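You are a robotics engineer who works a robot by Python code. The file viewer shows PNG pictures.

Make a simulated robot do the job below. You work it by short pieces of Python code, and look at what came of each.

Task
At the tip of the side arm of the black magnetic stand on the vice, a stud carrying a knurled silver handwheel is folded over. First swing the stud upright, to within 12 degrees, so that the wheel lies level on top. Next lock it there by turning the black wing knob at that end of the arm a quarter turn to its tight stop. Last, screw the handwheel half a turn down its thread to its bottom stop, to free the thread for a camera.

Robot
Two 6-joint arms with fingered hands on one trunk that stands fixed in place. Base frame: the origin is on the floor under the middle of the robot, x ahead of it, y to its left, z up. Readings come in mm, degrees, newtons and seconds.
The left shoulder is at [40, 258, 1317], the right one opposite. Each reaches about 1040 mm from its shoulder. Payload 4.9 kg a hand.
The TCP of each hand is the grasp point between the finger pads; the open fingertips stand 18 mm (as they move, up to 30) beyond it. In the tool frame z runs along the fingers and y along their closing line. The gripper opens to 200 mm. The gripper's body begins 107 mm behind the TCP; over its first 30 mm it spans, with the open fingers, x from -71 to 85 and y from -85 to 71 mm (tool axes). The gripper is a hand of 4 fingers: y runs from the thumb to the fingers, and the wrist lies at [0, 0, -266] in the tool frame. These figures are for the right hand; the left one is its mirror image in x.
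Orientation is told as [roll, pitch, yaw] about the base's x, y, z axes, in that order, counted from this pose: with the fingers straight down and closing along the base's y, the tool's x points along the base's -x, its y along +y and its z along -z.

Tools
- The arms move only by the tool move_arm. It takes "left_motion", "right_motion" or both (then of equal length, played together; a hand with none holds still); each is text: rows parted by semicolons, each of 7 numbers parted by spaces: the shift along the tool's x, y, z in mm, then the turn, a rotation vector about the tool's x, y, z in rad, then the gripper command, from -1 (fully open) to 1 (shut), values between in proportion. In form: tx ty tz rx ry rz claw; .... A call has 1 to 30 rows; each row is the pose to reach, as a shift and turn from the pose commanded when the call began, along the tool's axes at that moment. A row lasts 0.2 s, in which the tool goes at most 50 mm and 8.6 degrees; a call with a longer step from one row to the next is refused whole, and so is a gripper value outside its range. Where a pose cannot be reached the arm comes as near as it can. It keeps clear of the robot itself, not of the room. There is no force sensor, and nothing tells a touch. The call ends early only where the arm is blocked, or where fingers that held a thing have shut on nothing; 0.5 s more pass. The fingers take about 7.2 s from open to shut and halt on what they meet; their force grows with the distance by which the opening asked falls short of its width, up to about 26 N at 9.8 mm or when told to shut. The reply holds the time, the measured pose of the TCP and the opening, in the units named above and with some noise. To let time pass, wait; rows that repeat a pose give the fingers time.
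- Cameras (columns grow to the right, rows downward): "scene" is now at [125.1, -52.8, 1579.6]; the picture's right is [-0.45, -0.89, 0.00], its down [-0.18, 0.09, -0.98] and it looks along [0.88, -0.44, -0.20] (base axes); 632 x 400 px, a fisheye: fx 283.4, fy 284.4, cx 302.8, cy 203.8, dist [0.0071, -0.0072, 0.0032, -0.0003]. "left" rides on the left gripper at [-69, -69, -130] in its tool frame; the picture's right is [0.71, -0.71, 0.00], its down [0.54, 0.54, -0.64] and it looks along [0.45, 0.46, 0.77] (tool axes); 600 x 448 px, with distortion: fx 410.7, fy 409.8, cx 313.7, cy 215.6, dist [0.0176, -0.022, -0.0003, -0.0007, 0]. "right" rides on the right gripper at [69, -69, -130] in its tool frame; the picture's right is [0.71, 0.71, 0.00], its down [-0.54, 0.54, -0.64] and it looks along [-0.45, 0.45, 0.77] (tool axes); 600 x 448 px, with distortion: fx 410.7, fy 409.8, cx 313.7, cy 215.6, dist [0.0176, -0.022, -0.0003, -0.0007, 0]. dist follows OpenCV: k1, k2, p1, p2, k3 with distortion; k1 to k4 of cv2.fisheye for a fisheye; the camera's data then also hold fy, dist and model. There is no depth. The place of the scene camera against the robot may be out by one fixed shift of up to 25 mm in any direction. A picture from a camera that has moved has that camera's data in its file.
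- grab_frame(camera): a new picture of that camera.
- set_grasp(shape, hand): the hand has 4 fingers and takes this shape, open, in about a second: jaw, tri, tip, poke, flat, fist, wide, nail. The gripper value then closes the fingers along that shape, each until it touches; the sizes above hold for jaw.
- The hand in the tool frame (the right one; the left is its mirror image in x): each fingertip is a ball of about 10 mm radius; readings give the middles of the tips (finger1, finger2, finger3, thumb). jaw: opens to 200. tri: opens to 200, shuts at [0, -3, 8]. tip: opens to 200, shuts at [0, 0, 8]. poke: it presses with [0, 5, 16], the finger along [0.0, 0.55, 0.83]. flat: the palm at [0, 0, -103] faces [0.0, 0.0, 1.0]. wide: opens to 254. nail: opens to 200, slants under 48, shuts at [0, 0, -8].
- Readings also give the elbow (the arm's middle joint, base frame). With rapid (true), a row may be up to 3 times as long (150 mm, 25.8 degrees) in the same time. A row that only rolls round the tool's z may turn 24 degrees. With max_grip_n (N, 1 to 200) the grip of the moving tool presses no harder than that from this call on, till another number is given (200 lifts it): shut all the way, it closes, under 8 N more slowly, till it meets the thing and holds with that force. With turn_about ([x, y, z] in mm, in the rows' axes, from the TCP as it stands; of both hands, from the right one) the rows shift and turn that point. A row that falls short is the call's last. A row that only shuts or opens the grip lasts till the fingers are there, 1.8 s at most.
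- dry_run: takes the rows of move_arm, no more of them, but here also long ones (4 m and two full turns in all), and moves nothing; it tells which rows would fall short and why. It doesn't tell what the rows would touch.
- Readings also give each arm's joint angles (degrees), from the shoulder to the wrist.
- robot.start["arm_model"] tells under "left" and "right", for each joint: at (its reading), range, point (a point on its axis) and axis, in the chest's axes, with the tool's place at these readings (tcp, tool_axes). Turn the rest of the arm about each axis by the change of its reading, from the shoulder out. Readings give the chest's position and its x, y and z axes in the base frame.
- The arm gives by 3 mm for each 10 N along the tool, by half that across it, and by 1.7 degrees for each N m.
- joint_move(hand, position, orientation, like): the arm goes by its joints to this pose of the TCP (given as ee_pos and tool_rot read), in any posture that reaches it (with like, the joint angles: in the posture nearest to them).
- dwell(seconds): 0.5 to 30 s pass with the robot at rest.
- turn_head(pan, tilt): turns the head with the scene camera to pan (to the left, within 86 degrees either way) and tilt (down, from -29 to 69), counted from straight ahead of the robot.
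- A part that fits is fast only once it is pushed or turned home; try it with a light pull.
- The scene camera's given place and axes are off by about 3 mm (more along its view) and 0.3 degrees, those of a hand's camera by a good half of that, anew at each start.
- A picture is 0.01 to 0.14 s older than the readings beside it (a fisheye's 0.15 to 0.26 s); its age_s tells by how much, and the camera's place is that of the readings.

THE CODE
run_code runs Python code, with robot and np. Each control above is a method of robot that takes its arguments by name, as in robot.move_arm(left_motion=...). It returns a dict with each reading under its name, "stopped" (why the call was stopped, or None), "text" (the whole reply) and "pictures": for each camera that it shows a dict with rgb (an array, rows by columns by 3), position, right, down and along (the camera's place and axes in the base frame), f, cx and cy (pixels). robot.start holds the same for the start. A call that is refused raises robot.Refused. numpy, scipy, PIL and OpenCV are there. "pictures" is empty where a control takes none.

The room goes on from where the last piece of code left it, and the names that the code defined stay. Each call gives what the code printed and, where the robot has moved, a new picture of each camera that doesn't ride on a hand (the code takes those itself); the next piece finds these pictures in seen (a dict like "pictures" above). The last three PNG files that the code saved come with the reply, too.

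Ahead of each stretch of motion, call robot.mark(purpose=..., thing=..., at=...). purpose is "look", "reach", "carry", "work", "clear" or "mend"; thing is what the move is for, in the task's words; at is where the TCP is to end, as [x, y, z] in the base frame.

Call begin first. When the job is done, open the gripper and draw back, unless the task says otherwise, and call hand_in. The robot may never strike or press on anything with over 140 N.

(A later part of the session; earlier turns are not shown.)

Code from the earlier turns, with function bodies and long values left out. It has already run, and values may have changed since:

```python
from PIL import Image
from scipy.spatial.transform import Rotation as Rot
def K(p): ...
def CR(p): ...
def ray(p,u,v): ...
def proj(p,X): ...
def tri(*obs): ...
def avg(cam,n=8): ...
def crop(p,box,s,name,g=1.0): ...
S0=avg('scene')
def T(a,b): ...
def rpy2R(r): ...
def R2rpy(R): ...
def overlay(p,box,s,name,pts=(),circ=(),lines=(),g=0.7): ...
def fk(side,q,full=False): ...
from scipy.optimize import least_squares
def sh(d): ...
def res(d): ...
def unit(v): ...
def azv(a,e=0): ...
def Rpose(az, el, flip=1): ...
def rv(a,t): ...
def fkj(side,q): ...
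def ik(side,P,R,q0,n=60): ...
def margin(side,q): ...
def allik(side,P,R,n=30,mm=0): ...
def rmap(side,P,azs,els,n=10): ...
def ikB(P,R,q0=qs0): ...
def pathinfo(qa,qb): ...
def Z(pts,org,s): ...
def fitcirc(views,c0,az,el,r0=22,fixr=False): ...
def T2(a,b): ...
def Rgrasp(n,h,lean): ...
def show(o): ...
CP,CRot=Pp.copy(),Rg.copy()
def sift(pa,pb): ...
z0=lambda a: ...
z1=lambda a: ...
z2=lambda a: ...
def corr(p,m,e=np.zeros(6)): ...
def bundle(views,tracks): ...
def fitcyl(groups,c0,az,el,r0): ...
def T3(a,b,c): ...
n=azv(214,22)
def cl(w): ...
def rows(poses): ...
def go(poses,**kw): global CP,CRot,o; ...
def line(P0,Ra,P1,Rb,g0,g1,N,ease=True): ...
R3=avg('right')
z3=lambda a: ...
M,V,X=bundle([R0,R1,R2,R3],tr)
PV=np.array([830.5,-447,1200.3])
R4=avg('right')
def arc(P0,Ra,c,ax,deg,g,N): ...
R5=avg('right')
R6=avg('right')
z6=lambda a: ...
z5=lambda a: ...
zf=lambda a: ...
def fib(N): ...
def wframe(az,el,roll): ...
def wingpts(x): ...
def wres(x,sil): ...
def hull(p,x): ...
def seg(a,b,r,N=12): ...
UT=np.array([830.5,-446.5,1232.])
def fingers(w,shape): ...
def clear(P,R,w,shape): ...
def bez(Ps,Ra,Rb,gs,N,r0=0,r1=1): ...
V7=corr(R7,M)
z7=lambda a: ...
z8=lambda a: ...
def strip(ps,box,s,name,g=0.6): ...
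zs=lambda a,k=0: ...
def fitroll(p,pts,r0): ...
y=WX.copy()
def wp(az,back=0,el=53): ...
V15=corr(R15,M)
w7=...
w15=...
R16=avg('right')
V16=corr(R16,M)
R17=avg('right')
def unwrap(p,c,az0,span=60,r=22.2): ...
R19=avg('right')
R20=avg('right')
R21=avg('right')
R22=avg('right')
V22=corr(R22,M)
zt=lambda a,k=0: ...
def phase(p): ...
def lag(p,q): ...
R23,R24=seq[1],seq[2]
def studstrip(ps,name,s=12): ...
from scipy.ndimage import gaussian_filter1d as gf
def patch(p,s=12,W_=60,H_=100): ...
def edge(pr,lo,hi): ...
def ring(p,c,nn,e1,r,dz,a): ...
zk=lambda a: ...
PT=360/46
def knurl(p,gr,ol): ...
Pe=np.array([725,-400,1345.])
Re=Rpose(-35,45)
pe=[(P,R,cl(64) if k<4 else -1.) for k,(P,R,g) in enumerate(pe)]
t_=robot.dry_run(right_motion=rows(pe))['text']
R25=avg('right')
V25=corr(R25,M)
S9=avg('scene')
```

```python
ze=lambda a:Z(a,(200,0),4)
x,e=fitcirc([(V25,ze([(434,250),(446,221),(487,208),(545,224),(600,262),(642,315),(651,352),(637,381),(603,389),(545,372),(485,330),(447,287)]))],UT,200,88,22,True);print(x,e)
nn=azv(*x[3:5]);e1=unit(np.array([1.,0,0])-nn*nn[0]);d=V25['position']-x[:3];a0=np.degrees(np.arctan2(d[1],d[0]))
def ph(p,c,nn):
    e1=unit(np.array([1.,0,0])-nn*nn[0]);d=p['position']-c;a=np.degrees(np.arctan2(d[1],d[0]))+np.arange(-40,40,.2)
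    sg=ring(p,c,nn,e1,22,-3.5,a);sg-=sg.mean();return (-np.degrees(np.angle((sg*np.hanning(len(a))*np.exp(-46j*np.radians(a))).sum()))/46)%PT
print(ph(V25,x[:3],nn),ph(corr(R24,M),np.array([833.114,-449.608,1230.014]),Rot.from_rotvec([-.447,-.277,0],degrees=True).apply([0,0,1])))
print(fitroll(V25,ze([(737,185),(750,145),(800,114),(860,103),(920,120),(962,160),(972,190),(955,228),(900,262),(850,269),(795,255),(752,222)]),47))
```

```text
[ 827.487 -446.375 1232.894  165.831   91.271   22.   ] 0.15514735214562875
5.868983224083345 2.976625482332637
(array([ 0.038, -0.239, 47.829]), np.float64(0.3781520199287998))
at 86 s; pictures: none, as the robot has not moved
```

```python
def ph2(p,c,nn=np.array([0,0,1.])):
    e1=unit(np.array([1.,0,0])-nn*nn[0]);d=p['position']-c;a=np.degrees(np.arctan2(d[1],d[0]))+np.arange(-40,40,.2);zz=np.arange(-11,3,.2);F=[]
    for z in zz:
        sg=np.log(ring(p,c,nn,e1,22,z,a).clip(5));sg-=gf(sg,30);F.append((sg*np.hanning(len(a))*np.exp(-46j*np.radians(a))).mean())
    F=np.array(F);A=abs(F);k=np.where(A>.5*np.sort(A)[-15])[0];m=(k[0]+k[-1])//2
    return round(zz[k[0]],1),round(zz[k[-1]],1),round((-np.degrees(np.angle(F[m]))/46)%PT,2)
def cfix(p,pts):
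    t=np.radians(np.arange(0,360,.25))
    def res(c):
        C=proj(p,c+22*np.c_[np.cos(t),np.sin(t),0*t]);r=[]
        for u in pts:
            k=np.argmin(((C-u)**2).sum(1));tg=unit(C[(k+1)%len(C)]-C[k-1]);v=u-C[k];r.append(tg[0]*v[1]-tg[1]*v[0])
        return r
    return least_squares(res,UT).x
w25=ze([(434,250),(446,221),(487,208),(545,224),(600,262),(642,315),(651,352),(637,381),(603,389),(545,372),(485,330),(447,287)])
for nm,p,c in(('R7',V7,cfix(V7,w7)),('R15',V15,cfix(V15,w15)),('R16',V16,np.array([831.466,-443.782,1230.134])),('R22',V22,np.array([831.928,-450.57,1228.927])),('R24',corr(R24,M),np.array([833.114,-449.608,1230.014])),('R25',V25,cfix(V25,w25))):print(nm,c,ph2(p,c))
overlay(V25,(302,38,372,102),14,'a.png',circ=[(cfix(V25,w25),[0,0,1],22),(cfix(V25,w25)-[0,0,7.3],[0,0,1],22)],g=0.9)
```

```text
R7 [ 829.523 -446.699 1232.381] (np.float64(-7.2), np.float64(0.2), np.float64(0.23))
R15 [ 829.154 -446.594 1232.565] (np.float64(-7.2), np.float64(0.2), np.float64(1.02))
R16 [ 831.466 -443.782 1230.134] (np.float64(-7.0), np.float64(-0.2), np.float64(7.19))
R22 [ 831.928 -450.57  1228.927] (np.float64(-7.4), np.float64(-0.2), np.float64(1.84))
R24 [ 833.114 -449.608 1230.014] (np.float64(-7.4), np.float64(-0.2), np.float64(2.75))
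R25 [ 830.693 -447.219 1230.954] (np.float64(-7.8), np.float64(-0.0), np.float64(4.66))
at 86 s; pictures: a.png
```

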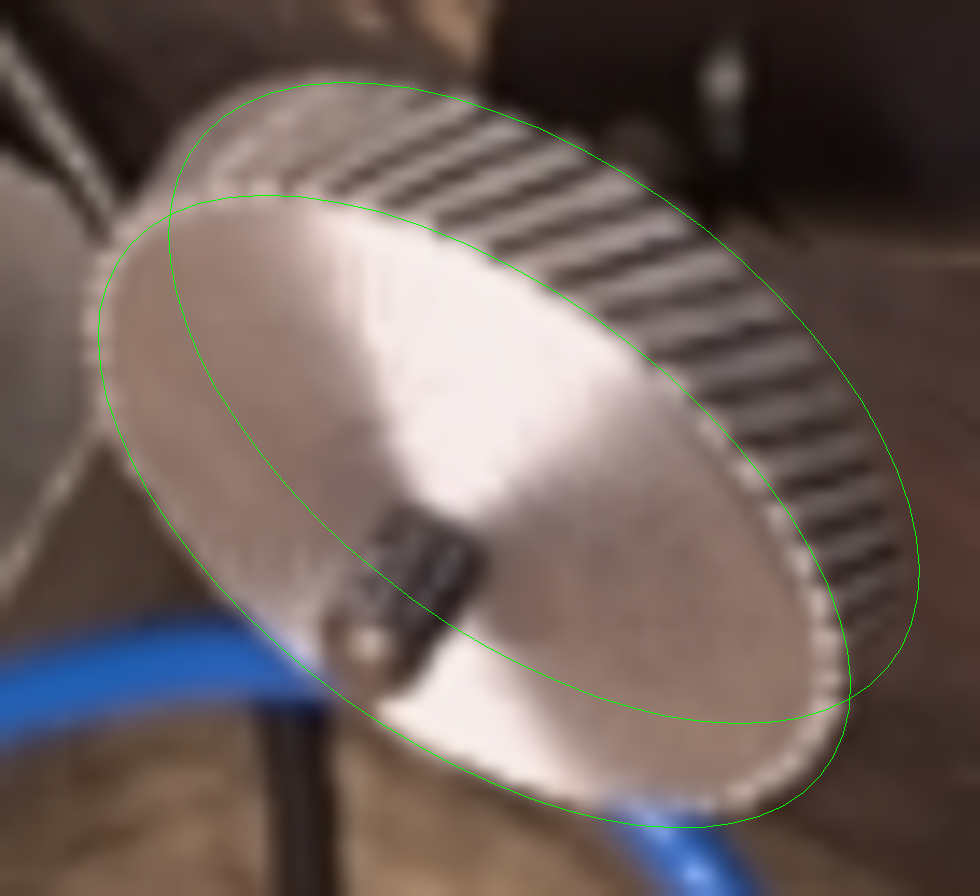

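Request:
hand_in()

```text
Handed in.
```

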